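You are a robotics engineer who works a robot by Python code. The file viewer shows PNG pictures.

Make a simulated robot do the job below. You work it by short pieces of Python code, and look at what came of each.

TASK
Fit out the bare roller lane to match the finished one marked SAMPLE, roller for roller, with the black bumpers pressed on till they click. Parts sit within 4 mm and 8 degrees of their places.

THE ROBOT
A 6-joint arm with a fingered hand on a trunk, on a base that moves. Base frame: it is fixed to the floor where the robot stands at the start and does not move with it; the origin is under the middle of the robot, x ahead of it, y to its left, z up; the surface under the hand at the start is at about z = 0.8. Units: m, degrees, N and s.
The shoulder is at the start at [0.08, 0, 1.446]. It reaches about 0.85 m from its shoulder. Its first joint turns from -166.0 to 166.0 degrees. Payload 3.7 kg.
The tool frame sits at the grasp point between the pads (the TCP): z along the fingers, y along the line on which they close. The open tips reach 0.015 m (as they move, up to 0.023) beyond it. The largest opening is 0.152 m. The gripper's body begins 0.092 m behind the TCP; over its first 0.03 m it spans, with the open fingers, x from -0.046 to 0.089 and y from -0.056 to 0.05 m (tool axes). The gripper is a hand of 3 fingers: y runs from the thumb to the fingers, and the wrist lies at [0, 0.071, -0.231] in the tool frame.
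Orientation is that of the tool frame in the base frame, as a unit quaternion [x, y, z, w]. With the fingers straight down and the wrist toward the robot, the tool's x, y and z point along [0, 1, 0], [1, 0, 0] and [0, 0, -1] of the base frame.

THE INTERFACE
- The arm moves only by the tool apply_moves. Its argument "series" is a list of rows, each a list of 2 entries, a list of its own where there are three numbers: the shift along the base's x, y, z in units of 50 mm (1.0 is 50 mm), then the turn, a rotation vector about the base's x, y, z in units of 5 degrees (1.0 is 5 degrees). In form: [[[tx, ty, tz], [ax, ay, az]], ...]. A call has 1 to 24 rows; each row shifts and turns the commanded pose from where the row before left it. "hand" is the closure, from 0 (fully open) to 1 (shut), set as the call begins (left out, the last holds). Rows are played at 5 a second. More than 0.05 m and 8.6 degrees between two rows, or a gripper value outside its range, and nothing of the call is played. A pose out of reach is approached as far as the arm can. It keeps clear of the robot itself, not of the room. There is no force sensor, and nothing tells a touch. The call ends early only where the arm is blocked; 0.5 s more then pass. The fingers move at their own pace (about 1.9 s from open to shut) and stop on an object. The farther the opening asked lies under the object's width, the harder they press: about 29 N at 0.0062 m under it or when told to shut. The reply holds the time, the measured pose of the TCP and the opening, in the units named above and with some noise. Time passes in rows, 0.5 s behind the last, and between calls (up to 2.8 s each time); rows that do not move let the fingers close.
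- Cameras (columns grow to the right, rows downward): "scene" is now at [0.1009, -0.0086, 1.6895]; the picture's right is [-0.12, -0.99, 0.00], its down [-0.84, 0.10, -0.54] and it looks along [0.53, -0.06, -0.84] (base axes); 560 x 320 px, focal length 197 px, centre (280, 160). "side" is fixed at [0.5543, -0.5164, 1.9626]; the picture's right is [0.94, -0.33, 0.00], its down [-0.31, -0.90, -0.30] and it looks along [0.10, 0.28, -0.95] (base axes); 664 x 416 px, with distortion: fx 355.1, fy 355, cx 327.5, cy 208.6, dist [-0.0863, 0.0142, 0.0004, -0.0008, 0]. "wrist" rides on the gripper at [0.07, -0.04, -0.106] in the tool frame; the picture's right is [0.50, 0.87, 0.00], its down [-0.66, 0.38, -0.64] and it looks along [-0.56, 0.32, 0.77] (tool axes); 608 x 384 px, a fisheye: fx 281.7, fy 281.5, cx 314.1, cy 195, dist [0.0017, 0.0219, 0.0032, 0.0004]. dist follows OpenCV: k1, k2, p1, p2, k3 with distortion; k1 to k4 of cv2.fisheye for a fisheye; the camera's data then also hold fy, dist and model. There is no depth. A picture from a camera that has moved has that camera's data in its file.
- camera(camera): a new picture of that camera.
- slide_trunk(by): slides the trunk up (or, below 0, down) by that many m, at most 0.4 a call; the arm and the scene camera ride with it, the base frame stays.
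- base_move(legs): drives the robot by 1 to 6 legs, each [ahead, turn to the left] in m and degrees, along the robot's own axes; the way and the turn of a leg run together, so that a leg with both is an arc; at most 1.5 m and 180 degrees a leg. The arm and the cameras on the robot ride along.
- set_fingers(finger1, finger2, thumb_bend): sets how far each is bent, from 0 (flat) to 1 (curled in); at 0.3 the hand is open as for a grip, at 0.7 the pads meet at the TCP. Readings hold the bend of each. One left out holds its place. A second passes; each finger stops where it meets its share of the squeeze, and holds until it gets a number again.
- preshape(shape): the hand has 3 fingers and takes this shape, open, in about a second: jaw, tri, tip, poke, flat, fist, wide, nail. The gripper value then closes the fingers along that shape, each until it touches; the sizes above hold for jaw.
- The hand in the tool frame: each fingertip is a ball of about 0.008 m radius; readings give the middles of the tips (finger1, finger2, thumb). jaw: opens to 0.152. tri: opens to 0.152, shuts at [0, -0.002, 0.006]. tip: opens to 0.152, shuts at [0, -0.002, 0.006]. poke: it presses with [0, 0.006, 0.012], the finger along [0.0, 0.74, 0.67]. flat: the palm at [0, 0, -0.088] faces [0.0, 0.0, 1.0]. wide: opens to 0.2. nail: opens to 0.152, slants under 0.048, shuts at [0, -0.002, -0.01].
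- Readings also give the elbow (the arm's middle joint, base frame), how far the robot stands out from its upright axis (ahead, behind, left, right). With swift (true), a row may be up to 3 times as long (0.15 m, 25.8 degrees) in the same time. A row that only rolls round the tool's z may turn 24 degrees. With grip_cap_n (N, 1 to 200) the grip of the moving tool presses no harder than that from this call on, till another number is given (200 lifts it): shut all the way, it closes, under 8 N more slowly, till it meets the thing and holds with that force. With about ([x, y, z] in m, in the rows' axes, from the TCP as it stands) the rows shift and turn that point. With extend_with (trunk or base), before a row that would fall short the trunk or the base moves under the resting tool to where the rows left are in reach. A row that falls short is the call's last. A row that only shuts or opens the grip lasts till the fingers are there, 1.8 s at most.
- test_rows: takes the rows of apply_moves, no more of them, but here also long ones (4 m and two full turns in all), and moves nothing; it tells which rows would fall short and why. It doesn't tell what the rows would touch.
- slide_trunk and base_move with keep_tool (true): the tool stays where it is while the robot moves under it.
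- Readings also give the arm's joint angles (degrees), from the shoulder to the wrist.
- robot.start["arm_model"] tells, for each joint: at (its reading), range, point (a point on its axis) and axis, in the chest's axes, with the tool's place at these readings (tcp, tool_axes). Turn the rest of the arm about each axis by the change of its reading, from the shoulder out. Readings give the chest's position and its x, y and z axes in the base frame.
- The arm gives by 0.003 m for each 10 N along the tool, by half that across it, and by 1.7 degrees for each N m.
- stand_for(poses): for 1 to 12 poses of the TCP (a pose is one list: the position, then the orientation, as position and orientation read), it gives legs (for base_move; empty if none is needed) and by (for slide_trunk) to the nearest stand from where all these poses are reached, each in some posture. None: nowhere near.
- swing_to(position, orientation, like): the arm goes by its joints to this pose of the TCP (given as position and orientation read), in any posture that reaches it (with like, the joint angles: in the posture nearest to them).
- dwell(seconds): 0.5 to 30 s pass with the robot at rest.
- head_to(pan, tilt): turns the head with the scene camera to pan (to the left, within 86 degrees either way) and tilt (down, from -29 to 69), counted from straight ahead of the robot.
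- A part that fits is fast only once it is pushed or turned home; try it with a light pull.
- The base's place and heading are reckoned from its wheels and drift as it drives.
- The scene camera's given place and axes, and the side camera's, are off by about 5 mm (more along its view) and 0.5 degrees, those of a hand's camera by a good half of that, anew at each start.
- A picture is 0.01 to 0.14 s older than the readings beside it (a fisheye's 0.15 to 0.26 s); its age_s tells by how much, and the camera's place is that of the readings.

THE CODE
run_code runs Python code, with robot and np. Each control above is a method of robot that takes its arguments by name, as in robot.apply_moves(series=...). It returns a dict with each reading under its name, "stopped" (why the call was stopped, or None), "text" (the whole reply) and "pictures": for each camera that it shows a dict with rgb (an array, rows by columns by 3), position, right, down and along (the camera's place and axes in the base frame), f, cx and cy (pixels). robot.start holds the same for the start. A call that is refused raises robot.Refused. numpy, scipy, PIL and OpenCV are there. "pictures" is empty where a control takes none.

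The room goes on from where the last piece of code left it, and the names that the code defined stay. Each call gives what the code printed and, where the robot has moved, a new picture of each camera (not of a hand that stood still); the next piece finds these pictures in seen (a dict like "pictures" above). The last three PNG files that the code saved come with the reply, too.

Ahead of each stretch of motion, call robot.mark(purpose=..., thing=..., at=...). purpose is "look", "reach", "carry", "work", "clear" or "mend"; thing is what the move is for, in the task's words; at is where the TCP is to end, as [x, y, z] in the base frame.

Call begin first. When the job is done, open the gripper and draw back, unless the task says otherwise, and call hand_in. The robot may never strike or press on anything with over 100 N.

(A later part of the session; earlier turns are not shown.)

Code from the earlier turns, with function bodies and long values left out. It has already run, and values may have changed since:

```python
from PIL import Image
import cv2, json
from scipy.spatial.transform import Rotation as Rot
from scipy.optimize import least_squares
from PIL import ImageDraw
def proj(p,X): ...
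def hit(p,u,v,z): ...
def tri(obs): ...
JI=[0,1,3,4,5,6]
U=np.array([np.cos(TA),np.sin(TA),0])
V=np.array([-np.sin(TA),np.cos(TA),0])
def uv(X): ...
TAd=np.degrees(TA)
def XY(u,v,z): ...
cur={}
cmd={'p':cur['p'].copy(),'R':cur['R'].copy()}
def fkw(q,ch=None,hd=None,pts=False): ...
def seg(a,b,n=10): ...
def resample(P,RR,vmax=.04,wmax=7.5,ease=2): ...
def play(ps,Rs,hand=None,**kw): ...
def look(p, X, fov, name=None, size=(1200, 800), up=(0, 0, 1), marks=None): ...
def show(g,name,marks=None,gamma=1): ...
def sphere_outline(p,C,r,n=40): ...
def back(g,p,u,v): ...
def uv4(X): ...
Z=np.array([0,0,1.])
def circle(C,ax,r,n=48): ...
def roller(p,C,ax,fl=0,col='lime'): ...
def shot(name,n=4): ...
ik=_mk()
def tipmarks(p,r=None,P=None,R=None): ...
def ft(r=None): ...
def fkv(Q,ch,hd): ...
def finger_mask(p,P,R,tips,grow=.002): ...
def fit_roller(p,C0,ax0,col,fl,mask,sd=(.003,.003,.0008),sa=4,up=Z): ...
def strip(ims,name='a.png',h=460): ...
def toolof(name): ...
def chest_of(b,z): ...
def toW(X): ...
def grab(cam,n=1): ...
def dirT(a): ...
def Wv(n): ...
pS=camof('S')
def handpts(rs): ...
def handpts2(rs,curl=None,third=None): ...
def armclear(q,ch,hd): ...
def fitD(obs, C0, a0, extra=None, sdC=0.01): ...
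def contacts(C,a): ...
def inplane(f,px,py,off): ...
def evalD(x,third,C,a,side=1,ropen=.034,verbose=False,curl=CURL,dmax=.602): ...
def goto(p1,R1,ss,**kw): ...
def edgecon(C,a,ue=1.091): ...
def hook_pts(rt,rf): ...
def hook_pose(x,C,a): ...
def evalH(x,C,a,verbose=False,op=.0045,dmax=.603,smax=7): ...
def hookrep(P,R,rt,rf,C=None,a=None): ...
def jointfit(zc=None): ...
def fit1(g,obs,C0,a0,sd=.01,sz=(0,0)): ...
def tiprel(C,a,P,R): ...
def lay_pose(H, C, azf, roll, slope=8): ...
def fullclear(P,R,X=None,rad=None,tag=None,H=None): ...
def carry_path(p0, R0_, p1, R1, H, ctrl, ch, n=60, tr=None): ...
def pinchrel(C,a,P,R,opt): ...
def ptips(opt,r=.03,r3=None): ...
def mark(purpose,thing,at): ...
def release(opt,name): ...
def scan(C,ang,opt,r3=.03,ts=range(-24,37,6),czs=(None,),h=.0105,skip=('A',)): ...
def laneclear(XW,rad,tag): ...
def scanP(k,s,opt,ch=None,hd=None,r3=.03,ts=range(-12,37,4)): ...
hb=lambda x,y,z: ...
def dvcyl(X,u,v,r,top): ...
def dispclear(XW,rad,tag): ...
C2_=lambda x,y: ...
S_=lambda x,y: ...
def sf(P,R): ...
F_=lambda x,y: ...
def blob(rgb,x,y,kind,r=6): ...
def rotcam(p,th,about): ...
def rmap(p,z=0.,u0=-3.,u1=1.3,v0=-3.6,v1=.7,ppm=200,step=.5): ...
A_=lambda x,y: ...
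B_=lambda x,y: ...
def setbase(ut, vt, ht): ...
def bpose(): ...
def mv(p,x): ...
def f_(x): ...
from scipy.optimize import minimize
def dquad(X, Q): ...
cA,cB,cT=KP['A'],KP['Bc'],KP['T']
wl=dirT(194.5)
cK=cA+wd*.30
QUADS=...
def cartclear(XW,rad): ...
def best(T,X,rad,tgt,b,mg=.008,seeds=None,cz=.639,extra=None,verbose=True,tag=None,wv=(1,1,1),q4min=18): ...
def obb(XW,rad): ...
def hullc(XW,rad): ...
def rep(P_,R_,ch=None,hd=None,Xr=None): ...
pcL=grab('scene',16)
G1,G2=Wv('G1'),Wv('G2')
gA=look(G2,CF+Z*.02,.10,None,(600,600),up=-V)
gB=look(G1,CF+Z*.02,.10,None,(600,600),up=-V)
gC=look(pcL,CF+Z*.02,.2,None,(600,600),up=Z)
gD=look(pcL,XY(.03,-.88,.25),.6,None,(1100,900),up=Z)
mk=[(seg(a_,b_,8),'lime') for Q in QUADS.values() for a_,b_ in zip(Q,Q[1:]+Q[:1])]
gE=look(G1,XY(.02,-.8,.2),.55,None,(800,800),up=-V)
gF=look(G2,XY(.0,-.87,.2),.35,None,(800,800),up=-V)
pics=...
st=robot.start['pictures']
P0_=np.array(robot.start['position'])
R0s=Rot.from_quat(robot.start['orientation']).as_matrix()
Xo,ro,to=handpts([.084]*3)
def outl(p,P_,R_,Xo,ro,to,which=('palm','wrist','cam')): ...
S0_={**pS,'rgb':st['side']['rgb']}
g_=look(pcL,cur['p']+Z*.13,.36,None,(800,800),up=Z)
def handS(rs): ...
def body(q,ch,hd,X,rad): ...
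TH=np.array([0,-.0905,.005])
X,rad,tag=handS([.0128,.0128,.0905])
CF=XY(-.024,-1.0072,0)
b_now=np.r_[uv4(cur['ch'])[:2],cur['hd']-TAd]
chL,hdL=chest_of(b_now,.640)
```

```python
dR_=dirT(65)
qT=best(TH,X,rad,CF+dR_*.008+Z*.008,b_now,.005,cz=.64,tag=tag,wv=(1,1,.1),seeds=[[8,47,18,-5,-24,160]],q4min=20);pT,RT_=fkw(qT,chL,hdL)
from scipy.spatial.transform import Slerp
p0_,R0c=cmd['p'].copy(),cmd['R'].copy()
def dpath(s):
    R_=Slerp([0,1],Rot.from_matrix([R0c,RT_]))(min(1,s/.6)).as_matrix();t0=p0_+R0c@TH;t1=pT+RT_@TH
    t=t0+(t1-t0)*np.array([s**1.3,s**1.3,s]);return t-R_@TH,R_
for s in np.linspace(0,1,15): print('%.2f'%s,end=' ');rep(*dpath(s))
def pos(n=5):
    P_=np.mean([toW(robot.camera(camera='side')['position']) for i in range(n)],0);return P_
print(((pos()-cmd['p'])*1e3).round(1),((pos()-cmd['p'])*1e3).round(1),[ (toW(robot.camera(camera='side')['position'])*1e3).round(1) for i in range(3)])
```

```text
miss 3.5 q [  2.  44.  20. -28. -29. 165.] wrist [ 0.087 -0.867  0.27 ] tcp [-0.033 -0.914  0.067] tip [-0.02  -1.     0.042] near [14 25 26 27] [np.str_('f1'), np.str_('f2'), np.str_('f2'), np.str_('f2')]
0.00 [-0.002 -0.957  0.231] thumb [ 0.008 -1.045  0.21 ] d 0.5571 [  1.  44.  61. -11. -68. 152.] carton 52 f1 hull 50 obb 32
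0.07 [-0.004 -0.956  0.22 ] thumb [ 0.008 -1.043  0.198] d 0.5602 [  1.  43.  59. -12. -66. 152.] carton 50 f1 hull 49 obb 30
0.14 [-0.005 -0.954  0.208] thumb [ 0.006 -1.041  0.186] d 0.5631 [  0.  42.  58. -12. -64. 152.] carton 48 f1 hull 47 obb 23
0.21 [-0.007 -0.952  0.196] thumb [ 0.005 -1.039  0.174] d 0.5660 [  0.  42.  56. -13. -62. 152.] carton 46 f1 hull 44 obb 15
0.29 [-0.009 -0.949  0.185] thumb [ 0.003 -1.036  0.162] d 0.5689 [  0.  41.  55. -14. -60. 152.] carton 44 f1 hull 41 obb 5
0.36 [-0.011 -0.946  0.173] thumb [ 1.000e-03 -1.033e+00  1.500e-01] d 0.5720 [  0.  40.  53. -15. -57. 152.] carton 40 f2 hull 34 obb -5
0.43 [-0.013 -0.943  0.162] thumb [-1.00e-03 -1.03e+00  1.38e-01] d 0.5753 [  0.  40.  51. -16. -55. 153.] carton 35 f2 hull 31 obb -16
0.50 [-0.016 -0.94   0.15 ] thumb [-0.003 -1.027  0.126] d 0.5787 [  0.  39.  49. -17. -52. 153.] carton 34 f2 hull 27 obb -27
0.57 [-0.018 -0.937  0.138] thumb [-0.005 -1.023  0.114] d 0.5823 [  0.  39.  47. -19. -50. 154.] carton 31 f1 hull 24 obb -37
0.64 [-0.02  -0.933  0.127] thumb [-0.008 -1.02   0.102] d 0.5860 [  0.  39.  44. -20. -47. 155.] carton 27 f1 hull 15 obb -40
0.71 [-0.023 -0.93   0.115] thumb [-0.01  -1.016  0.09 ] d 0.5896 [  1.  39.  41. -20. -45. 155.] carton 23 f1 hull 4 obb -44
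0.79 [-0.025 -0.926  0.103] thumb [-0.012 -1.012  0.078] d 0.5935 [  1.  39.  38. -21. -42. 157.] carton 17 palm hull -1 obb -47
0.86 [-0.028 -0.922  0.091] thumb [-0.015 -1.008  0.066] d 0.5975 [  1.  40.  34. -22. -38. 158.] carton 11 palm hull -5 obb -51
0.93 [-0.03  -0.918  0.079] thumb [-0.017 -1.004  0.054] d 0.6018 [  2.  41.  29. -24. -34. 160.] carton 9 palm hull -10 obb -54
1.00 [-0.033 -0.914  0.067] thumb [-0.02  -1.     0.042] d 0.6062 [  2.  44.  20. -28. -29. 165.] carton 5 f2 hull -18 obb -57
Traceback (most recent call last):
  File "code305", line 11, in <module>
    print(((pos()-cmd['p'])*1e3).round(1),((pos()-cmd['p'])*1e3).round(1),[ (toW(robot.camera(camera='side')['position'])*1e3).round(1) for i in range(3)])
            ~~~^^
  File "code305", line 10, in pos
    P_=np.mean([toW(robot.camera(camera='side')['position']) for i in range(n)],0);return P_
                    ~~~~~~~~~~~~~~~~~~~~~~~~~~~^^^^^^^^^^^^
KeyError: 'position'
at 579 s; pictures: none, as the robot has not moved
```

```python
rng=np.random.default_rng(0)
sp=[[8+rng.normal()*1.5,45+rng.normal(),19,rng.uniform(-25,25),-25+rng.normal()*2,rng.uniform(130,170)] for i in range(8)]
sn=[[8+rng.normal()*1.5,45+rng.normal(),19,rng.uniform(-35,5),-25+rng.normal()*2,-rng.uniform(110,170)] for i in range(8)]
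for off,az in((.008,65),(.008,90),(.008,40),(.03,65)):
  for sd_ in(sp,sn):
    print('off',off,az,end=' ');best(TH,X,rad,CF+dirT(az)*off+Z*.008,b_now,.004,cz=.64,tag=tag,wv=(1,1,.1),seeds=sd_,q4min=19)
```

```text
off 0.008 65 miss 2.9 q [  6.  45.  19.  -6. -33.  85.] wrist [ 0.056 -0.866  0.277] tcp [-0.075 -0.962  0.099] tip [-0.021 -1.     0.037] near [35 36 37 68 88] [np.str_('f2'), np.str_('f2'), np.str_('f2'), np.str_('palm'), np.str_('wrist')]
off 0.008 65 miss 2.6 q [   7.   45.   19.  -15.  -27. -153.] wrist [ 0.045 -0.861  0.275] tcp [ 0.024 -0.921  0.043] tip [-0.021 -1.     0.034] near [64 76 87 88] [np.str_('palm'), np.str_('palm'), np.str_('wrist'), np.str_('wrist')]
off 0.008 90 miss 3.0 q [  5.  45.  19.  -9. -33.  87.] wrist [ 0.06  -0.866  0.276] tcp [-0.076 -0.962  0.102] tip [-0.024 -0.999  0.038] near [35 36 37 68 88] [np.str_('f2'), np.str_('f2'), np.str_('f2'), np.str_('palm'), np.str_('wrist')]
off 0.008 90 miss 2.7 q [   7.   45.   19.  -18.  -27. -149.] wrist [ 0.047 -0.862  0.275] tcp [ 0.022 -0.922  0.043] tip [-0.024 -0.999  0.035] near [64 76 87 88 92] [np.str_('palm'), np.str_('palm'), np.str_('wrist'), np.str_('wrist'), np.str_('cam')]
off 0.008 40 miss 2.7 q [  5.  44.  19. -13. -26. 151.] wrist [ 0.062 -0.862  0.271] tcp [-0.035 -0.916  0.057] tip [-0.018 -1.002  0.035] near [14 26 27 28 65 88] [np.str_('f1'), np.str_('f2'), np.str_('f2'), np.str_('f2'), np.str_('palm'), np.str_('wrist')]
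off 0.008 40 miss 2.6 q [   7.   45.   19.  -13.  -26. -157.] wrist [ 0.044 -0.861  0.275] tcp [ 0.023 -0.921  0.042] tip [-0.018 -1.002  0.034] near [14 15 64 87 88] [np.str_('f1'), np.str_('f1'), np.str_('palm'), np.str_('wrist'), np.str_('wrist')]
off 0.03 65 miss 7.6 q [ -3.  49.  19. -35. -46. 170.] wrist [ 0.13  -0.9    0.309] tcp [-0.012 -0.902  0.114] tip [-0.009 -0.983  0.074] near [ 0  1  2  3  4 21] [np.str_('f1'), np.str_('f1'), np.str_('f1'), np.str_('f1'), np.str_('f1'), np.str_('f2')]
off 0.03 65 miss 1.8 q [   6.   45.   19.  -16.  -33. -164.] wrist [ 0.059 -0.868  0.279] tcp [ 0.021 -0.897  0.042] tip [-0.011 -0.98   0.026] near [14 15 76 77 87 88] [np.str_('f1'), np.str_('f1'), np.str_('palm'), np.str_('palm'), np.str_('wrist'), np.str_('wrist')]
at 579 s; pictures: none, as the robot has not moved
```

```python
def lowest(xy,j7,Xr=None,T=None,mg=.004,q4min=19,x0=None,zt=.009,ret=False):
    Xx,rr,tg=(X,rad,tag) if Xr is None else Xr;T=TH if T is None else T
    def Q(x): return np.array([x[0]*50,x[1]*50,0,x[2]*50,x[3]*50,x[4]*50,j7])
    def obj(x): p,R=fkw(Q(x),chL,hdL);return (p+R@T)[2]*10
    def eq(x): p,R=fkw(Q(x),chL,hdL);return ((p+R@T)-xy)[:2]*10
    def con(x):
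        p,R,XW,r2=body(Q(x),chL,hdL,Xx,rr);return np.r_[cartclear(XW,r2)-mg,XW[:,2]-r2-.001,(p+R@T)[2]-zt]*10
    bd=[(-1,1),(0,2),(q4min/50,2),(-2,2),(-2.2,1)];o=[]
    for s_ in([x0] if x0 is not None else [[6,46,20,-15,-30],[3,47,20,-28,-35]]):
        r=minimize(obj,np.array(s_)/50,constraints=[dict(type='ineq',fun=con),dict(type='eq',fun=eq)],bounds=bd,method='SLSQP',options=dict(maxiter=80,ftol=1e-7))
        if con(r.x).min()>-.003 and abs(eq(r.x)).max()<.005: o.append((r.fun*100,Q(r.x)))
    if not o: return (np.nan,None) if ret else np.nan
    o.sort(key=lambda t:t[0]);return o[0] if ret else round(o[0][0],1)
for j7 in(-170,-150,-120,-90,-45,0,45,70,90,110,130,150,170):
    print(j7,[lowest(CF+dirT(az)*off,j7) for az,off in((55,.008),(55,.03),(55,.06),(55,.09),(35,.03),(35,.06),(35,.09))])
```

```text
-170 [np.float64(56.5), np.float64(38.7), nan, np.float64(152.2), np.float64(25.2), np.float64(9.7), np.float64(9.2)]
-150 [np.float64(34.4), np.float64(25.7), np.float64(16.5), np.float64(10.7), np.float64(25.5), np.float64(14.4), np.float64(9.9)]
-120 [np.float64(41.8), np.float64(38.7), np.float64(20.7), np.float64(9.9), np.float64(33.7), np.float64(21.6), np.float64(10.0)]
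-90 [np.float64(78.8), np.float64(91.0), np.float64(20.7), np.float64(90.4), np.float64(42.9), np.float64(91.9), np.float64(9.9)]
-45 [np.float64(40.1), np.float64(32.1), np.float64(24.3), np.float64(18.3), np.float64(30.9), np.float64(19.4), np.float64(10.0)]
0 [np.float64(41.3), np.float64(33.3), np.float64(25.7), np.float64(9.6), np.float64(31.9), np.float64(20.4), np.float64(10.7)]
45 [np.float64(38.9), np.float64(30.8), np.float64(23.4), np.float64(16.7), np.float64(30.4), np.float64(18.6), np.float64(9.7)]
70 [np.float64(37.2), np.float64(29.0), np.float64(21.2), np.float64(14.3), np.float64(28.8), np.float64(17.1), np.float64(9.0)]
90 [np.float64(37.3), np.float64(29.9), np.float64(25.4), np.float64(9.3), np.float64(27.7), np.float64(17.9), np.float64(9.0)]
110 [np.float64(44.6), np.float64(44.8), np.float64(9.0), np.float64(9.0), np.float64(36.8), np.float64(9.2), np.float64(9.0)]
130 [np.float64(62.4), np.float64(34.0), np.float64(103.8), np.float64(111.1), np.float64(41.4), np.float64(9.0), np.float64(9.0)]
150 [np.float64(44.9), np.float64(79.3), np.float64(127.7), np.float64(131.0), np.float64(28.4), np.float64(11.0), np.float64(9.6)]
170 [np.float64(41.3), np.float64(68.9), np.float64(62.8), nan, np.float64(33.8), np.float64(9.6), np.float64(9.1)]
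at 579 s; pictures: none, as the robot has not moved
```

```python
s_=384/600
def o_(p,x,y): return (p,(x+.5)*s_-.5,(y+.5)*s_-.5)
X2,e=tri([o_(G1,246,91),o_(G2,1119-950,36)]);print('flap2 corner',uv(X2),e)
X3,e=tri([o_(G1,197,143),o_(G2,1054-950,141)]);print('carton2 foot',uv(X3),e)
X4,e=tri([o_(G1,157,137),(pcL,*back(look(pcL,XY(.03,-.88,.25),.6,None,(1100,900),up=Z),pcL,335,200))]);print('hinge?',uv(X4),e)
print('hinge at z .2/.25',uv(hit(*o_(G1,157,137),.2)),uv(hit(*o_(G1,157,137),.25)))
print('flap2 far corner',uv(hit(*o_(G1,175,0),X2[2])))
zz,qT=lowest(CF+dirT(60)*.008,-152,ret=True);pT,RT_=fkw(qT,chL,hdL);print(zz,qT[JI].round(1),uv(pT))
# the roll, ending with the thumb 0.17 m over the roller
pU=pT+Z*.15-V*.035+U*.012;rep(pU,RT_);qU,_=ik(pU,RT_,chL,hdL);qa=cur['q'].copy();s=np.linspace(0,1,61)
Qs=qa+np.outer(s,qU-qa);Qs[:,1]+=4*np.sin(np.pi*s);Pj,Rj,_=fkv(Qs,chL,hdL)
for P_,R_ in list(zip(Pj,Rj))[::5]:
    XW=P_+X@R_.T;print('flap2 %.0f low %.0f vmin %.3f'%((np.linalg.norm(XW-X2,axis=1)-rad).min()*1e3,(XW[:,2]-rad).min()*1e3,(XW@V-rad).min()),end=' ');rep(P_,R_)
```

```text
flap2 corner [-0.015 -1.136  0.083] [array([ 0.3, -0.4]), array([-0.7,  0.9])]
carton2 foot [ 0.08  -1.179 -0.01 ] [array([ 0.1, -1.5]), array([-0.1,  2.7])]
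hinge? [ 0.108 -1.187  0.161] [array([-12.3,  15.7]), array([11.6, -7.9])]
hinge at z .2/.25 [ 0.069 -1.168  0.2  ] [ 0.06  -1.151  0.25 ]
flap2 far corner [-0.062 -1.282  0.083]
34.32695771682822 [   7.3   44.8   19.   -14.9  -27.  -152. ] [ 0.026 -0.922  0.043]
[ 0.038 -0.957  0.193] thumb [-0.008 -1.035  0.184] d 0.5585 [   5.   41.   60.   -9.  -64. -160.] carton 39 f1 hull 32 obb 16
flap2 150 low 202 vmin -1.054 [-0.003 -0.958  0.232] thumb [ 0.008 -1.046  0.211] d 0.5574 [  1.  44.  61. -10. -68. 152.] carton 52 f1 hull 51 obb 32
flap2 156 low 219 vmin -1.070 [-0.039 -0.98   0.263] thumb [-0.006 -1.057  0.228] d 0.5575 [  1.  45.  61. -10. -68. 126.] carton 52 f2 hull 51 obb 33
flap2 166 low 237 vmin -1.087 [-0.061 -1.012  0.298] thumb [-0.016 -1.071  0.246] d 0.5576 [  2.  45.  60. -10. -68. 100.] carton 62 f2 hull 62 obb 34
flap2 177 low 253 vmin -1.093 [-0.066 -1.049  0.331] thumb [-0.02  -1.085  0.262] d 0.5577 [  2.  46.  60. -10. -67.  74.] carton 85 palm hull 73 obb 35
flap2 186 low 265 vmin -1.106 [-0.053 -1.084  0.357] thumb [-0.019 -1.098  0.274] d 0.5578 [  2.  46.  60. -10. -67.  48.] carton 98 palm hull 75 obb 36
flap2 190 low 272 vmin -1.130 [-0.026 -1.11   0.37 ] thumb [-0.014 -1.107  0.28 ] d 0.5579 [  3.  47.  60. -10. -67.  22.] carton 106 wrist hull 75 obb 35
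flap2 189 low 271 vmin -1.142 [ 0.01  -1.124  0.367] thumb [-0.006 -1.111  0.279] d 0.5580 [  3.  47.  60. -10. -66.  -4.] carton 104 wrist hull 73 obb 34
flap2 182 low 263 vmin -1.140 [ 0.046 -1.123  0.349] thumb [ 0.002 -1.109  0.271] d 0.5581 [  3.  46.  60. -10. -66. -30.] carton 100 wrist hull 69 obb 33
flap2 171 low 249 vmin -1.125 [ 0.075 -1.105  0.319] thumb [ 0.009 -1.101  0.257] d 0.5582 [  4.  46.  60.  -9. -66. -56.] carton 94 wrist hull 63 obb 30
flap2 157 low 231 vmin -1.096 [ 0.09  -1.074  0.282] thumb [ 0.012 -1.088  0.24 ] d 0.5583 [  4.  45.  60.  -9. -65. -82.] carton 64 cam hull 55 obb 27
flap2 144 low 211 vmin -1.079 [ 0.089 -1.035  0.245] thumb [ 0.01  -1.071  0.22 ] d 0.5584 [   4.   44.   60.   -9.  -65. -108.] carton 40 cam hull 40 obb 23
flap2 136 low 192 vmin -1.061 [ 0.07  -0.993  0.214] thumb [ 0.003 -1.053  0.201] d 0.5584 [   5.   43.   60.   -9.  -65. -134.] carton 36 cam hull 36 obb 19
flap2 134 low 175 vmin -1.043 [ 0.038 -0.958  0.193] thumb [-0.008 -1.035  0.184] d 0.5585 [   5.   41.   60.   -9.  -64. -160.] carton 39 f1 hull 32 obb 16
at 579 s; pictures: none, as the robot has not moved
```

```python
Qs=qa+np.outer(s,qU-qa);Qs[:,1]+=4*np.sin(np.pi*s);Pj,Rj,_=fkv(Qs,chL,hdL);Pj=Pj+np.outer(1-s,cmd['p']-Pj[0])+np.outer(s,pU-Pj[-1]);Rj[0]=cmd['R'];Rj[-1]=RT_
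ps,Rs=resample(list(Pj),list(Rj),vmax=.04,wmax=7.7);print(len(ps))
mark('mend','white roller on the floor',pT)
n=len(ps)//2+1;play(ps[:n],Rs[:n])
if not cur['r']['stopped']: play(ps[n:],Rs[n:])
ft();G3=shot('G3',8);pcM=grab('scene',8)
gA=look(G3,CF+Z*.02,.10,None,(600,600),up=-V)
strip([show(G3,None,tipmarks(G3),.85),show(gA,None,[CF+Z*.0235],.9),show(look(pcM,XY(.03,-.88,.25),.5,None,(600,600),up=Z),None,[],.85)],'a.png',h=600)
```

```text
43
t 584.3 err [0.8 1.  0.6] [-0.19  0.   -0.06] q [  3.   46.5  60.4  -9.6 -66.2  -8.3] chest [ 0.12685645 -0.33960723  0.6403    ] bend [0.68, 0.68, 0.3] open 0.0824
t 589.1 err [-0.9  0.2 -0.6] [-0.13 -0.11  0.33] q [   5.1   41.6   59.7   -8.7  -64.  -160. ] chest [ 0.12685391 -0.33970719  0.6403    ] bend [0.68, 0.68, 0.3] open 0.0824
t 589.1 r [12.  13.  90.9] z [6.6 7.1 4.9] bend [0.68, 0.68, 0.3] stopped None
at 589 s; pictures: scene, wrist, side
```

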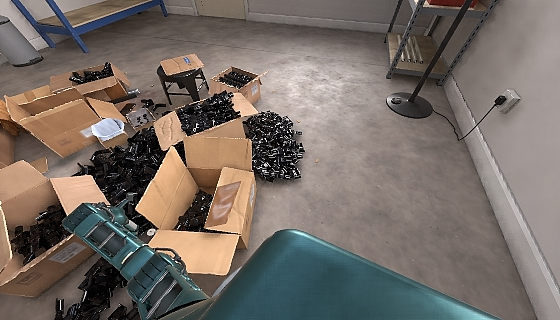

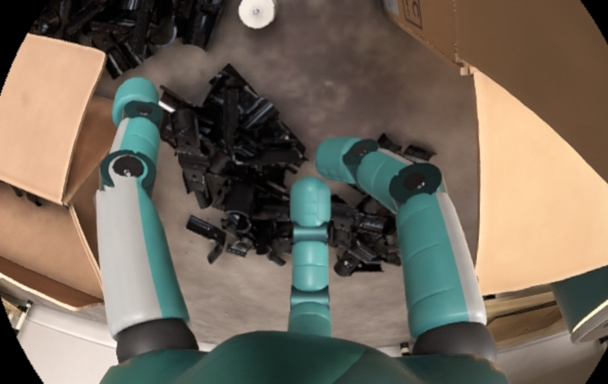

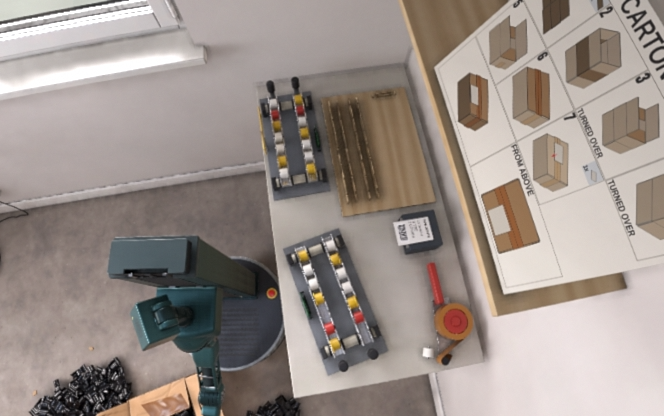

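```python
def dpath(s):
    t=pU+(pT-pU)*np.array([s**1.2,s**1.2,s]);return t,RT_
for s in np.linspace(0,1,13): print('%.2f'%s,end=' ');rep(*dpath(s))
def lag():
    # tracking error by the pose reading and by the joints
    e1=cur['p']-cmd['p'];a=Rot.from_matrix(cur['R']@cmd['R'].T).magnitude()*57.3;return np.linalg.norm(e1)*1e3,a
def stage(s0,s1,n=3):
    ss=np.linspace(s0,s1,n+1)[1:];r=play([dpath(x)[0] for x in ss],[dpath(x)[1] for x in ss]);e,a=lag();return (not r['stopped']) and e<2.6 and a<.9
sdone=0
for s1 in(.2,.29,.38):
    ok=stage(sdone,s1,3 if sdone==0 else 2);sdone=s1
    if not ok: print('LAG',lag());break
G4=shot('G4',8);gA=look(G4,CF+Z*.02,.10,None,(600,600),up=-V)
strip([show(G4,None,tipmarks(G4),.85),show(gA,None,[CF+Z*.0235],.9)],'d.png',h=600)
```

```text
0.00 [ 0.038 -0.957  0.193] thumb [-0.008 -1.035  0.184] d 0.5585 [   5.   41.   60.   -9.  -64. -160.] carton 39 f1 hull 32 obb 16
0.08 [ 0.037 -0.956  0.18 ] thumb [-0.009 -1.033  0.172] d 0.5620 [   5.   41.   58.   -9.  -62. -159.] carton 37 f1 hull 30 obb 12
0.17 [ 0.036 -0.953  0.168] thumb [-0.009 -1.031  0.159] d 0.5653 [   5.   40.   57.   -9.  -60. -159.] carton 34 f1 hull 27 obb 5
0.25 [ 0.035 -0.951  0.155] thumb [-0.01  -1.029  0.147] d 0.5686 [   5.   40.   55.   -9.  -58. -159.] carton 29 f1 hull 16 obb -2
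0.33 [ 0.035 -0.948  0.143] thumb [-0.011 -1.026  0.134] d 0.5721 [   6.   40.   53.   -9.  -55. -159.] carton 23 f1 hull 11 obb -13
0.42 [ 0.034 -0.945  0.13 ] thumb [-0.012 -1.023  0.122] d 0.5757 [   6.   39.   51.  -10.  -53. -158.] carton 20 f1 hull 7 obb -24
0.50 [ 0.033 -0.942  0.118] thumb [-0.013 -1.02   0.109] d 0.5796 [   6.   39.   48.  -10.  -50. -158.] carton 19 f1 hull 4 obb -35
0.58 [ 0.031 -0.939  0.105] thumb [-0.014 -1.017  0.097] d 0.5836 [   6.   39.   46.  -10.  -48. -158.] carton 16 f1 hull -5 obb -46
0.67 [ 0.03  -0.936  0.093] thumb [-0.015 -1.014  0.084] d 0.5877 [   6.   39.   43.  -10.  -45. -157.] carton 15 f1 hull -15 obb -56
0.75 [ 0.029 -0.933  0.08 ] thumb [-0.016 -1.01   0.072] d 0.5921 [   7.   39.   39.  -11.  -42. -157.] carton 9 palm hull -19 obb -65
0.83 [ 0.028 -0.929  0.068] thumb [-0.018 -1.007  0.059] d 0.5967 [   7.   40.   35.  -11.  -38. -156.] carton 6 palm hull -23 obb -67
0.92 [ 0.027 -0.926  0.055] thumb [-0.019 -1.004  0.047] d 0.6015 [   7.   41.   29.  -12.  -34. -155.] carton 6 palm hull -27 obb -71
1.00 [ 0.026 -0.922  0.043] thumb [-0.02  -1.     0.034] d 0.6064 [   7.   45.   19.  -15.  -27. -152.] carton 4 wrist hull -36 obb -76
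t 590.2 err [-0.9 -0.7  0.2] [-0.04  0.1   0.08] q [   5.4   40.5   55.2   -9.1  -58.6 -159.1] chest [ 0.12695641 -0.33960976  0.6403    ] bend [0.68, 0.68, 0.3] open 0.0824
t 590.9 err [-1.1 -0.6  0.3] [-0.23 -0.07  0.07] q [   5.6   40.    53.5   -9.2  -56.4 -158.9] chest [ 0.12685391 -0.33970719  0.6403    ] bend [0.68, 0.68, 0.3] open 0.0824
t 591.7 err [-0.8 -1.3  1.2] [-0.08 -0.01 -0.03] q [   5.8   39.5   51.5   -9.3  -53.8 -158.6] chest [ 0.12695641 -0.33960976  0.6403    ] bend [0.68, 0.68, 0.3] open 0.0824
at 592 s; pictures: scene, wrist, side, d.png
```

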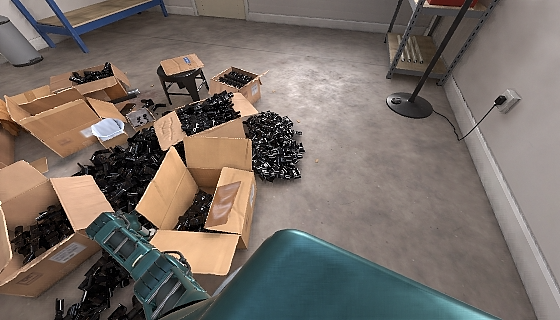

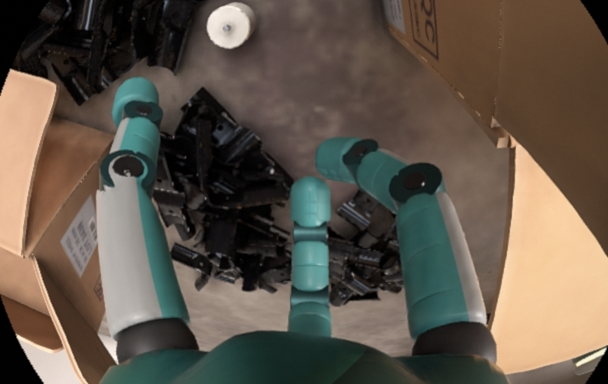

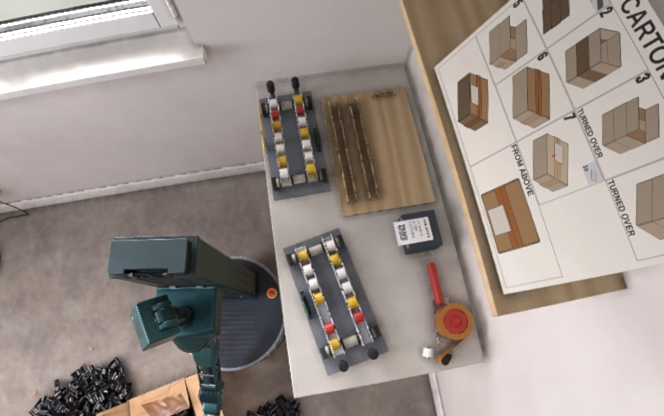

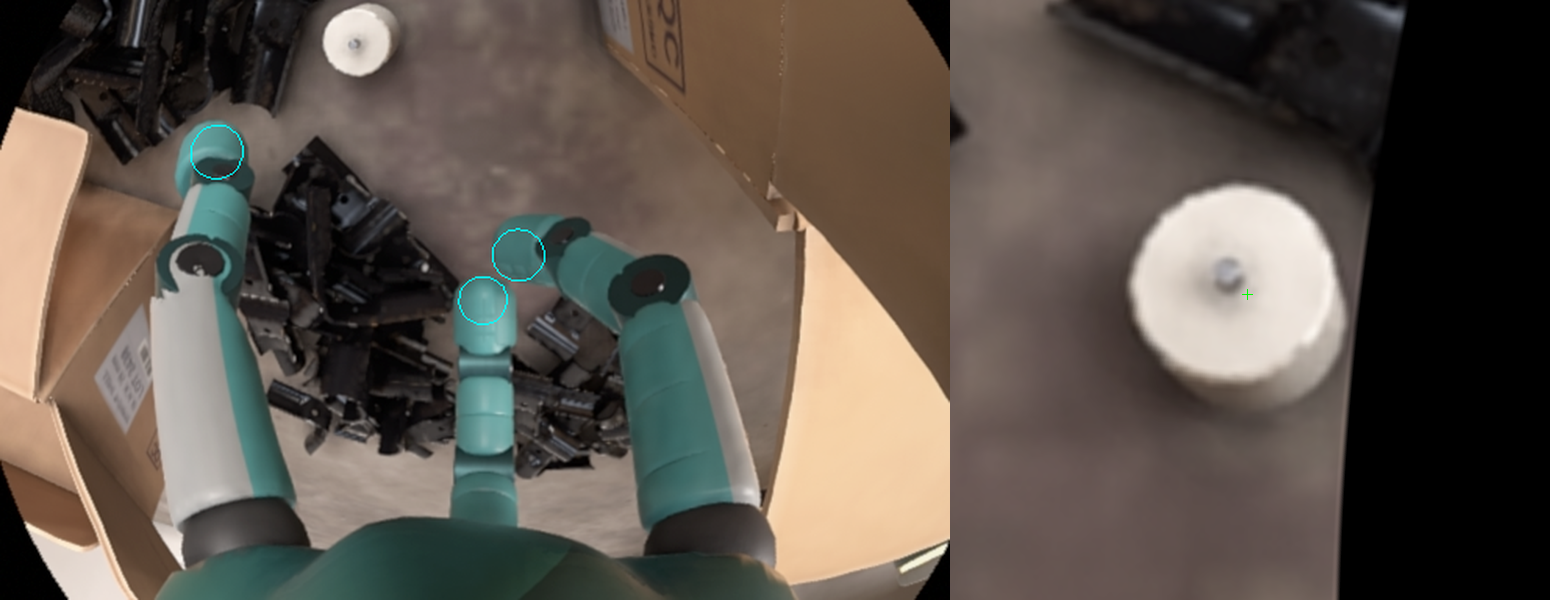

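```python
def floorfit(name,C,a,sd=(.004,.004,.004),sa=8):
    p=Wv(name);P=toolof(name);m=finger_mask(p,*P,cur['r']['fingertips'])
    for it in range(3): C,a,e=fit_roller(p,C,a,'W',0,m,sd=sd,sa=sa)
    print(name,uv4(C),'axis',uv(a),len(e));return C,a,show(look(p,C,.07,None,(500,500),up=-V),None,roller(p,C,a,0),.9)
```

```text
at 592 s; pictures: none, as the robot has not moved
```

```python
from scipy.ndimage import map_coordinates,gaussian_filter
def topedge(p,C,R=.0164,rng=4):
    th=np.linspace(0,2*np.pi,48,endpoint=False);E=C+R*(np.outer(np.cos(th),U)+np.outer(np.sin(th),V));w=proj(p,E);c=proj(p,C);n=(w-c)/np.linalg.norm(w-c,axis=1)[:,None]
    S=gaussian_filter((p['rgb'].astype(float).mean(2)/255)**2.2*255,.4);t=np.arange(-rng,rng+.01,.1)
    smp=lambda d:map_coordinates(S,[(w[:,None,1]+n[:,None,1]*(t+d)),(w[:,None,0]+n[:,None,0]*(t+d))],order=1,mode='nearest')
    gr=smp(-.8)-smp(.8);k=gr.argmax(1);return w+n*t[k][:,None],gr.max(1),th
res={}
for nme in('G2','G3','G4'):
    p=Wv(nme);C=CF+Z*.027
    for it in range(3):
        e,st_,th=topedge(p,C);ok=st_>st_.max()*.5
        def f(x):
            Hh=np.array([hit(p,*q,x[2]) for q in e[ok]]);return (np.linalg.norm(Hh[:,:2]-x[:2],axis=1)-.0164)*1e3
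        r=least_squares(f,C,x_scale=1e-3,loss='soft_l1',f_scale=.2);C=r.x
    print(nme,uv4(p['position']),'top',uv4(C),ok.sum(),np.std(r.fun).round(2));res[nme]=(p,*proj(p,C))
print(uv4(tri(list(res.values()))[0]),tri(list(res.values()))[1]);CT=tri(list(res.values()))[0]
ims=[]
for nme in res:
    p=Wv(nme);g_=look(p,CT,.06,None,(500,500),up=-V);ims.append(show(g_,None,[(circle(CT-Z*h,Z,.0164,40),'lime') for h in(0,.0235)]+[CT+Z*.00475],.9))
strip(ims,'a.png',h=500)
```

```text
G2 [-0.0108 -1.021   0.3519] top [-0.0245 -1.0072  0.0137] 48 0.36
G3 [-0.0509 -0.9559  0.2934] top [-0.0218 -1.0095  0.0231] 36 0.49
G4 [-0.0546 -0.9442  0.2375] top [-0.0218 -1.0093  0.0244] 43 0.4
[-0.0231 -1.0077  0.0314] [array([-0.2,  0.7]), array([ 0.2, -0.5]), array([-0.7, -0.2])]
at 592 s; pictures: a.png
```

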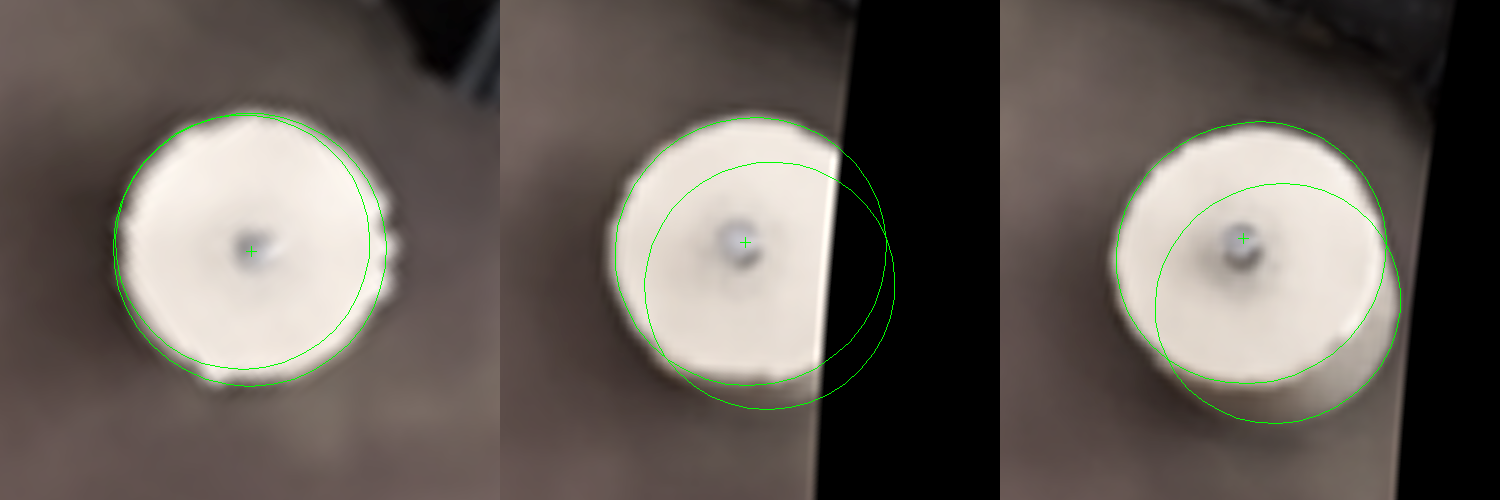

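```python
for s1 in(.47,.56,.63,.70):
    ok=stage(sdone,s1,2);sdone=s1
    if not ok: print('LAG',lag());break
G5=shot('G5',8);CT=XY(-.0225,-1.0085,.027);gA=look(G5,CT,.10,None,(600,600),up=-V)
strip([show(G5,None,tipmarks(G5),.85),show(gA,None,[(circle(CT-Z*h,Z,.0164,40),'lime') for h in(0,.0235)],.9)],'d.png',h=600)
```

```text
t 592.7 err [-0.8 -0.2 -0.8] [-0.08 -0.01 -0.03] q [   6.    39.2   49.    -9.5  -51.  -158.3] chest [ 0.12695388 -0.33970973  0.6403    ] bend [0.68, 0.68, 0.3] open 0.0824
t 593.5 err [-0.7  0.4 -0.4] [-0.08 -0.01  0.08] q [   6.2   39.1   46.2   -9.8  -48.1 -157.9] chest [ 0.12685391 -0.33970719  0.6403    ] bend [0.68, 0.68, 0.3] open 0.0824
t 594.3 err [-1.6 -0.1  1.3] [-0.08 -0.01  0.08] q [   6.4   39.4   43.3  -10.1  -45.6 -157.6] chest [ 0.12695641 -0.33960976  0.6403    ] bend [0.68, 0.68, 0.3] open 0.0824
t 595.0 err [-1.   0.  -0.7] [-0.08 -0.01  0.08] q [   6.5   39.7   40.2  -10.4  -42.8 -157.1] chest [ 0.12685391 -0.33970719  0.6403    ] bend [0.68, 0.68, 0.3] open 0.0824
at 595 s; pictures: scene, wrist, side, d.png
```

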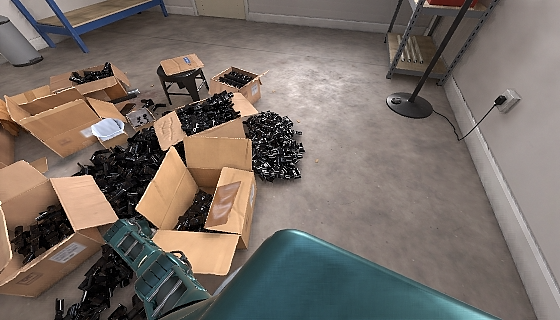

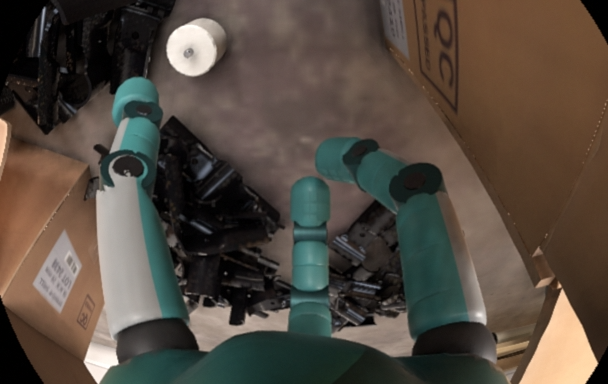

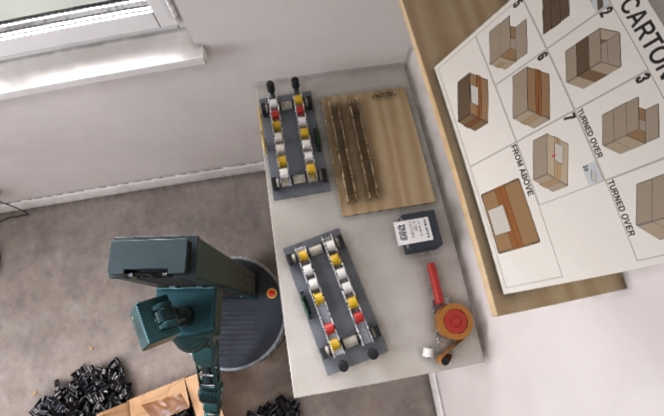

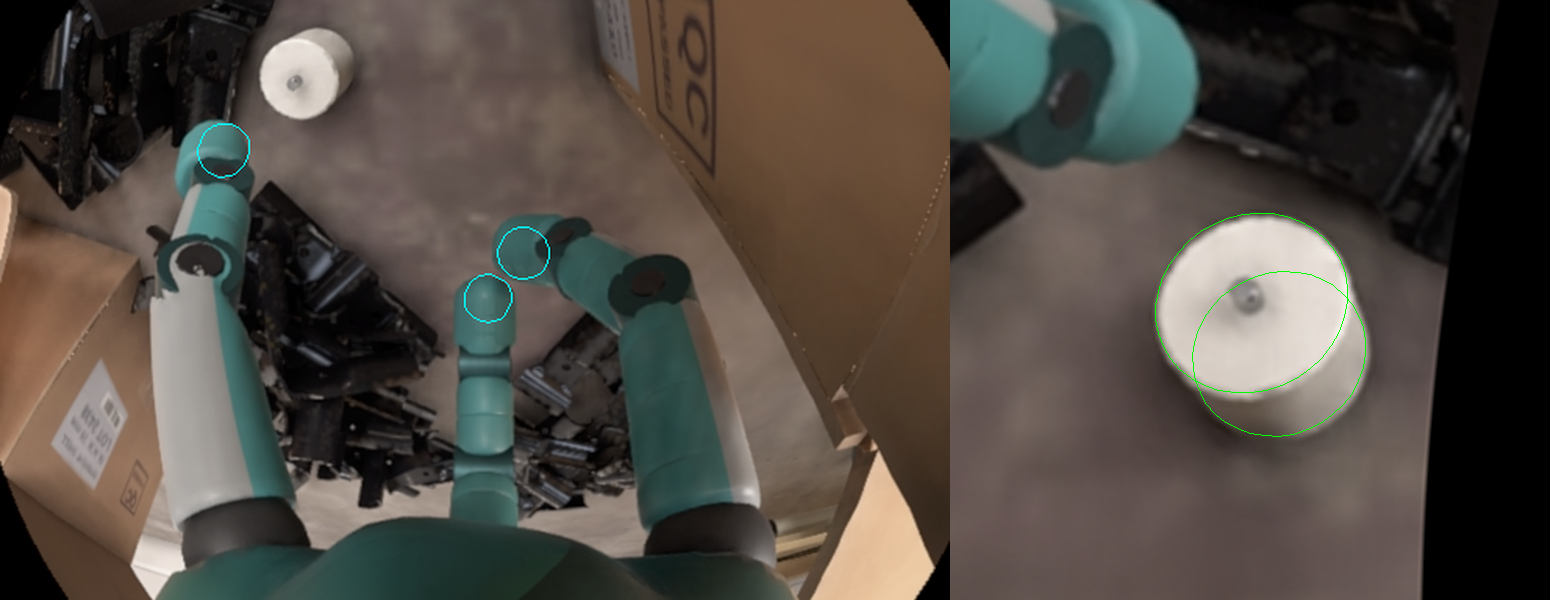

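```python
for s1 in(.77,.83,.88):
    ok=stage(sdone,s1,2);sdone=s1
    if not ok: print('LAG',lag());break
G6=shot('G6',8);gA=look(G6,CT,.08,None,(600,600),up=Z)
strip([show(G6,None,tipmarks(G6),.85),show(gA,None,[(circle(CT-Z*h,Z,.0164,40),'lime') for h in(0,.0235)]+[CT+Z*.00475]+tipmarks(gA),.9)],'d.png',h=600)
```

```text
t 595.8 err [-0.7 -1.4 -0.9] [-0.19  0.03  0.07] q [   6.7   40.2   36.9  -10.9  -40.  -156.5] chest [ 0.12695641 -0.33960976  0.6403    ] bend [0.68, 0.68, 0.3] open 0.0824
t 596.7 err [-0.1 -1.3 -0.1] [-0.19  0.03  0.18] q [   6.8   40.7   33.8  -11.4  -37.4 -156. ] chest [ 0.12695641 -0.33960976  0.6403    ] bend [0.68, 0.68, 0.3] open 0.0824
t 597.3 err [-3.8 -0.1 -1. ] [-0.18  0.03 -0.03] q [   7.1   41.5   30.4  -11.9  -34.9 -155.4] chest [ 0.12685391 -0.33970719  0.6403    ] bend [0.68, 0.68, 0.3] open 0.0824
LAG (np.float64(3.878191431087651), 0.18888486902272747)
at 597 s; pictures: scene, wrist, side, d.png
```

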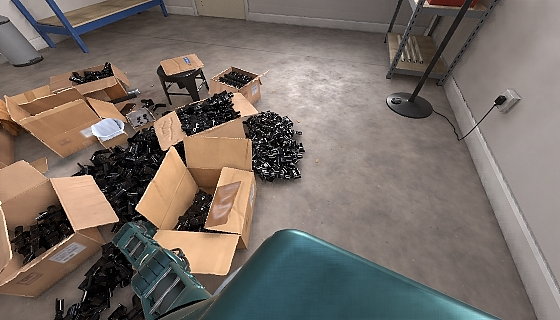

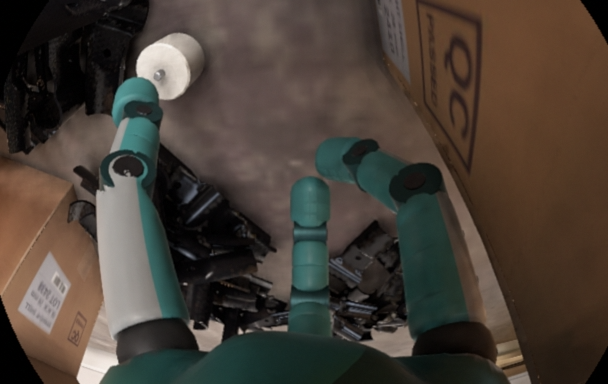

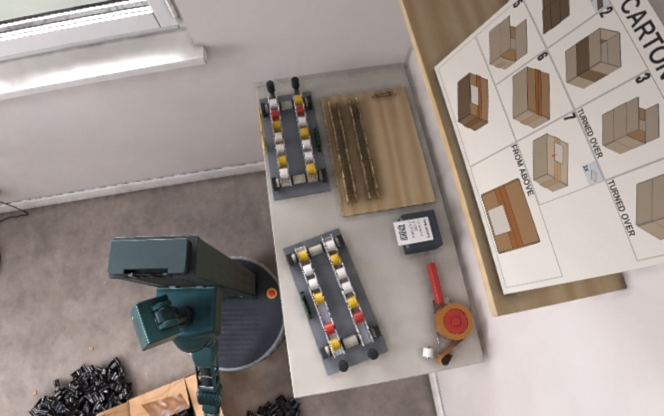

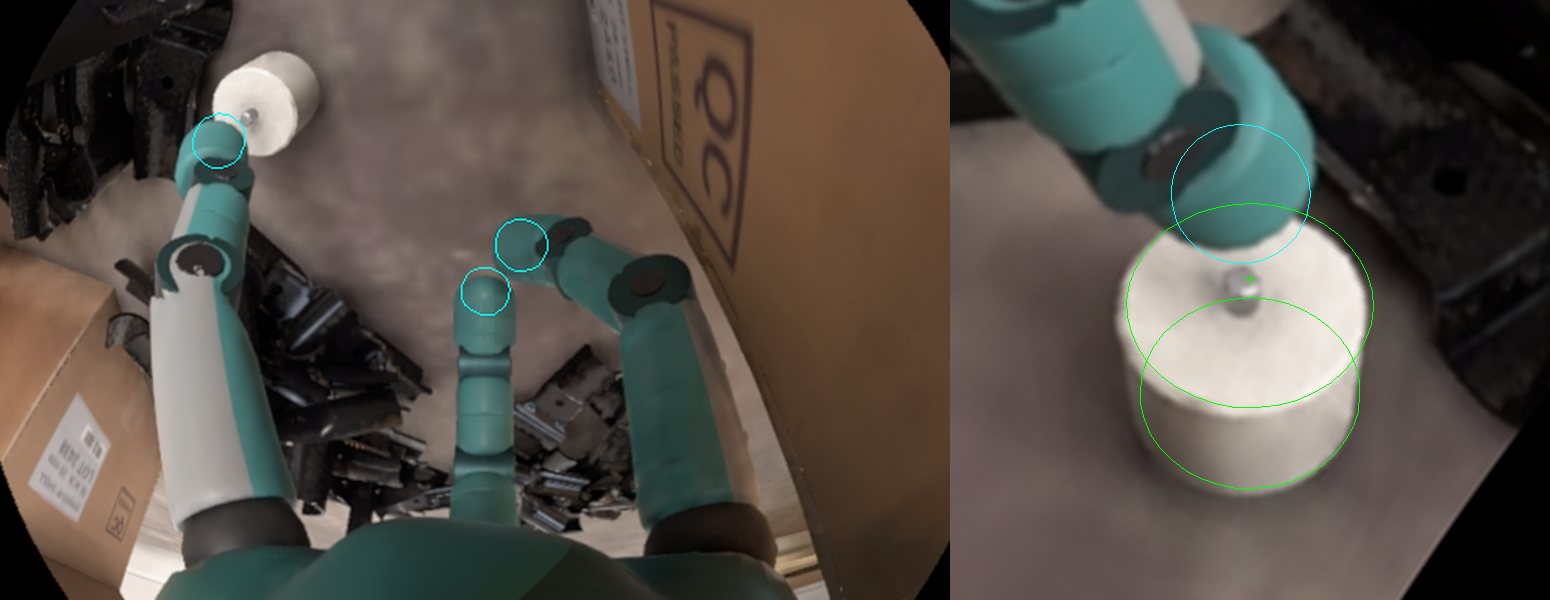

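```python
def lag2(name):
    pf,Rf=fkw(cur['q']);P_=toolof(name);print('by joints',uv4((pf-cmd['p'])*1e3).round(1),'by camera pose',uv4((P_[0]-cmd['p'])*1e3).round(1),'turn %.2f'%(Rot.from_matrix(P_[1]@cmd['R'].T).magnitude()*57.3))
lag2('G6')
def pinpx(p,Xp):
    g_=look(p,Xp,.012,None,(120,120),up=Z);f=g_['rgb'].astype(float).mean(2);w=np.clip(np.percentile(f,80)-f-15,0,None);yy,xx=np.mgrid[:120,:120];w[np.hypot(xx-60,yy-60)>42]=0
    return (p,*back(g_,p,(xx*w).sum()/w.sum(),(yy*w).sum()/w.sum()))
Xp=CT+Z*.0025
for it in range(3): Xp,e=tri([pinpx(Wv(n),Xp) for n in('G2','G3','G4','G5','G6')])
print('pin middle',uv4(Xp),e)
for nme in('G4','G5','G6'):
    p=Wv(nme);P=toolof(nme);m=finger_mask(p,*P,cur['r']['fingertips']);C,a=Xp-Z*.0142,Z+U*.001
    for it in range(3): C,a,e=fit_roller(p,C,a,'W',0,m,sd=(.003,.003,.003),sa=3,up=V)
    print(nme,uv4(C),uv(a))
print('thumb',uv4(toolof('G6')[0]+toolof('G6')[1]@TH))
```

```text
by joints [-0.6 -0.2  0.2] by camera pose [-0.8 -2.2 -0.4] turn 0.21
pin middle [-0.0217 -1.0075  0.0296] [array([-0.4,  1.1]), array([ 0.4, -0.6]), array([-0.2, -0.5]), array([0.1, 0.6]), array([-1.3, -1. ])]
roller fit: shift (axial, along, up) mm [ 0.4  0.5 -0.9] axis deg [-0.6  0.1] n 59 rms px 0.45
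roller fit: shift (axial, along, up) mm [0.6 0.  0.2] axis deg [0.3 0.2] n 58 rms px 0.41
roller fit: shift (axial, along, up) mm [0.2 0.1 0. ] axis deg [0.  0.2] n 59 rms px 0.5
G4 [-0.0223 -1.0082  0.0166] [0.007 0.009 1.   ]
roller fit: shift (axial, along, up) mm [ 0.1  1.2 -0.2] axis deg [-0. -0.] n 68 rms px 0.2
roller fit: shift (axial, along, up) mm [0.2 0.1 0. ] axis deg [-0.1 -0.1] n 68 rms px 0.32
roller fit: shift (axial, along, up) mm [0.1 0.  0.1] axis deg [0.2 0.1] n 67 rms px 0.22
G5 [-0.023  -1.0076  0.0158] [ 0. -0.  1.]
roller fit: shift (axial, along, up) mm [-0.   0.2  0.3] axis deg [ 0.1 -0. ] n 59 rms px 0.31
roller fit: shift (axial, along, up) mm [0.2 0.1 0.1] axis deg [0. 0.] n 59 rms px 0.27
roller fit: shift (axial, along, up) mm [-0.  0.  0.] axis deg [-0.  0.] n 59 rms px 0.27
G6 [-0.022  -1.007   0.0156] [0. 0. 1.]
thumb [-0.0191 -1.0075  0.0523]
at 597 s; pictures: none, as the robot has not moved
```

```python
CR=XY(-.0222,-1.0074,0)
Xg=handS([.03,.03,.03])
def graspable(xy,j7,z=.02,mg=.006,Xr=Xg,x0=None):
    Xx,rr,tg=Xr;T=np.array([0,0,.006])
    def Q(x): return np.array([x[0]*50,x[1]*50,0,x[2]*50,x[3]*50,x[4]*50,j7])
    def obj(x): return -x[5]
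    def eq(x): p,R=fkw(Q(x),chL,hdL);return (p+R@T-xy-Z*z)*10
    def con(x):
        p,R,XW,r2=body(Q(x),chL,hdL,Xx,rr);c=cartclear(XW,r2);return np.r_[(c-x[5]/10)*10,(XW[:,2]-r2-.001)*10]
    bd=[(-1,1),(0,2),(19/50,2),(-2,2),(-2.2,1),(-1,.2)];o=[]
    for s_ in([[3,45,22,-15,-32,0],[0,42,22,-30,-30,0]]):
        r=minimize(obj,np.array(s_)/50,constraints=[dict(type='ineq',fun=con),dict(type='eq',fun=eq)],bounds=bd,method='SLSQP',options=dict(maxiter=60,ftol=1e-6))
        if con(r.x).min()>-.003 and abs(eq(r.x)).max()<.005: o.append((r.x[5]*100,Q(r.x)))
    if not o: return None
    o.sort(key=lambda t:-t[0]);p,R=fkw(o[0][1],chL,hdL);return round(float(o[0][0])),round(float(np.degrees(np.arccos(-R[2,2])))),round(float(np.degrees(np.arctan2(R[:,1]@V,R[:,1]@U))))
for az in(20,35,50,65):
    for off in(.087,.111,.145,.17):
        xy=CR+dirT(az)*off;print(az,off,uv(xy)[:2],[graspable(xy,j7) for j7 in(-170,-150,-130)])
```

```text
20 0.087 [ 0.06  -0.978] [None, None, None]
20 0.111 [ 0.082 -0.969] [(-19, 27, 96), (-38, 21, 76), (-38, 20, 83)]
20 0.145 [ 0.114 -0.958] [(17, 22, 104), (19, 22, 101), (20, 21, 96)]
20 0.17 [ 0.138 -0.949] [(20, 10, 92), (20, 9, 85), (20, 8, 75)]
35 0.087 [ 0.049 -0.957] [(-28, 15, 73), (-28, 16, 71), (-28, 16, 68)]
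35 0.111 [ 0.069 -0.944] [(-15, 9, 70), (-16, 10, 63), (-16, 12, 55)]
35 0.145 [ 0.097 -0.924] [(20, 26, 102), (20, 20, 90), (20, 21, 83)]
35 0.17 [ 0.117 -0.91 ] [(20, 13, 89), (20, 13, 80), (20, 13, 71)]
50 0.087 [ 0.034 -0.941] [(-19, 10, 80), (-19, 10, 73), (-20, 10, 66)]
50 0.111 [ 0.049 -0.922] [(-8, 4, 77), (-9, 3, 68), (-10, 2, 58)]
50 0.145 [ 0.071 -0.896] [(-1, 9, 77), (-2, 8, 66), (-4, 6, 53)]
50 0.17 [ 0.087 -0.877] [(20, 36, 100), (-1, 13, 64), (20, 23, 70)]
65 0.087 [ 0.015 -0.929] [(-16, 6, 72), (-17, 6, 65), (-18, 7, 58)]
65 0.111 [ 0.025 -0.907] [(-10, 4, 73), (-11, 3, 64), (-13, 2, 54)]
65 0.145 [ 0.039 -0.876] [(-9, 18, 80), (-10, 16, 68), (-6, 25, 70)]
65 0.17 [ 0.05  -0.853] [(-10, 22, 79), (-11, 20, 66), (6, 27, 66)]
at 597 s; pictures: none, as the robot has not moved
```

```python
def fmap(p,z=.005,u0=-.12,u1=.33,v0=-1.12,v1=-.75,ppm=2000,marks=()):
    H_,W_=int((v1-v0)*ppm),int((u1-u0)*ppm);uu,vv=np.meshgrid(u0+np.arange(W_)/ppm,v1-np.arange(H_)/ppm)
    w=proj(p,uu[...,None]*U+vv[...,None]*V+Z*z).astype(np.float32);a=cv2.remap(p['rgb'],w[...,0],w[...,1],cv2.INTER_CUBIC);im=Image.fromarray((255*(a/255.)**.75).astype(np.uint8));d=ImageDraw.Draw(im);f=lambda u,v:((u-u0)*ppm,(v1-v)*ppm)
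    for x in np.arange(np.ceil(u0/.05)*.05,u1,.05): d.line([f(x,v0),f(x,v1)],fill=(0,120,160));d.text((f(x,0)[0]+2,3),'%.2f'%x,fill='cyan')
    for y in np.arange(np.ceil(v0/.05)*.05,v1,.05): d.line([f(u0,y),f(u1,y)],fill=(0,120,160));d.text((3,f(0,y)[1]),'%.2f'%y,fill='cyan')
    d.line([f(x@U,x@V) for x in(cK,cA,cB,cB+wl*.2)],fill='orange')
    for m_ in marks: d.line([f(x@U,x@V) for x in m_],fill='lime')
    return im
mk=[np.array([CR,CR+dirT(27)*.17])]
strip([fmap(Wv('F4'),marks=mk),fmap(Wv('G2'),marks=mk)],'a.png',h=740)
```

```text
at 597 s; pictures: a.png
```

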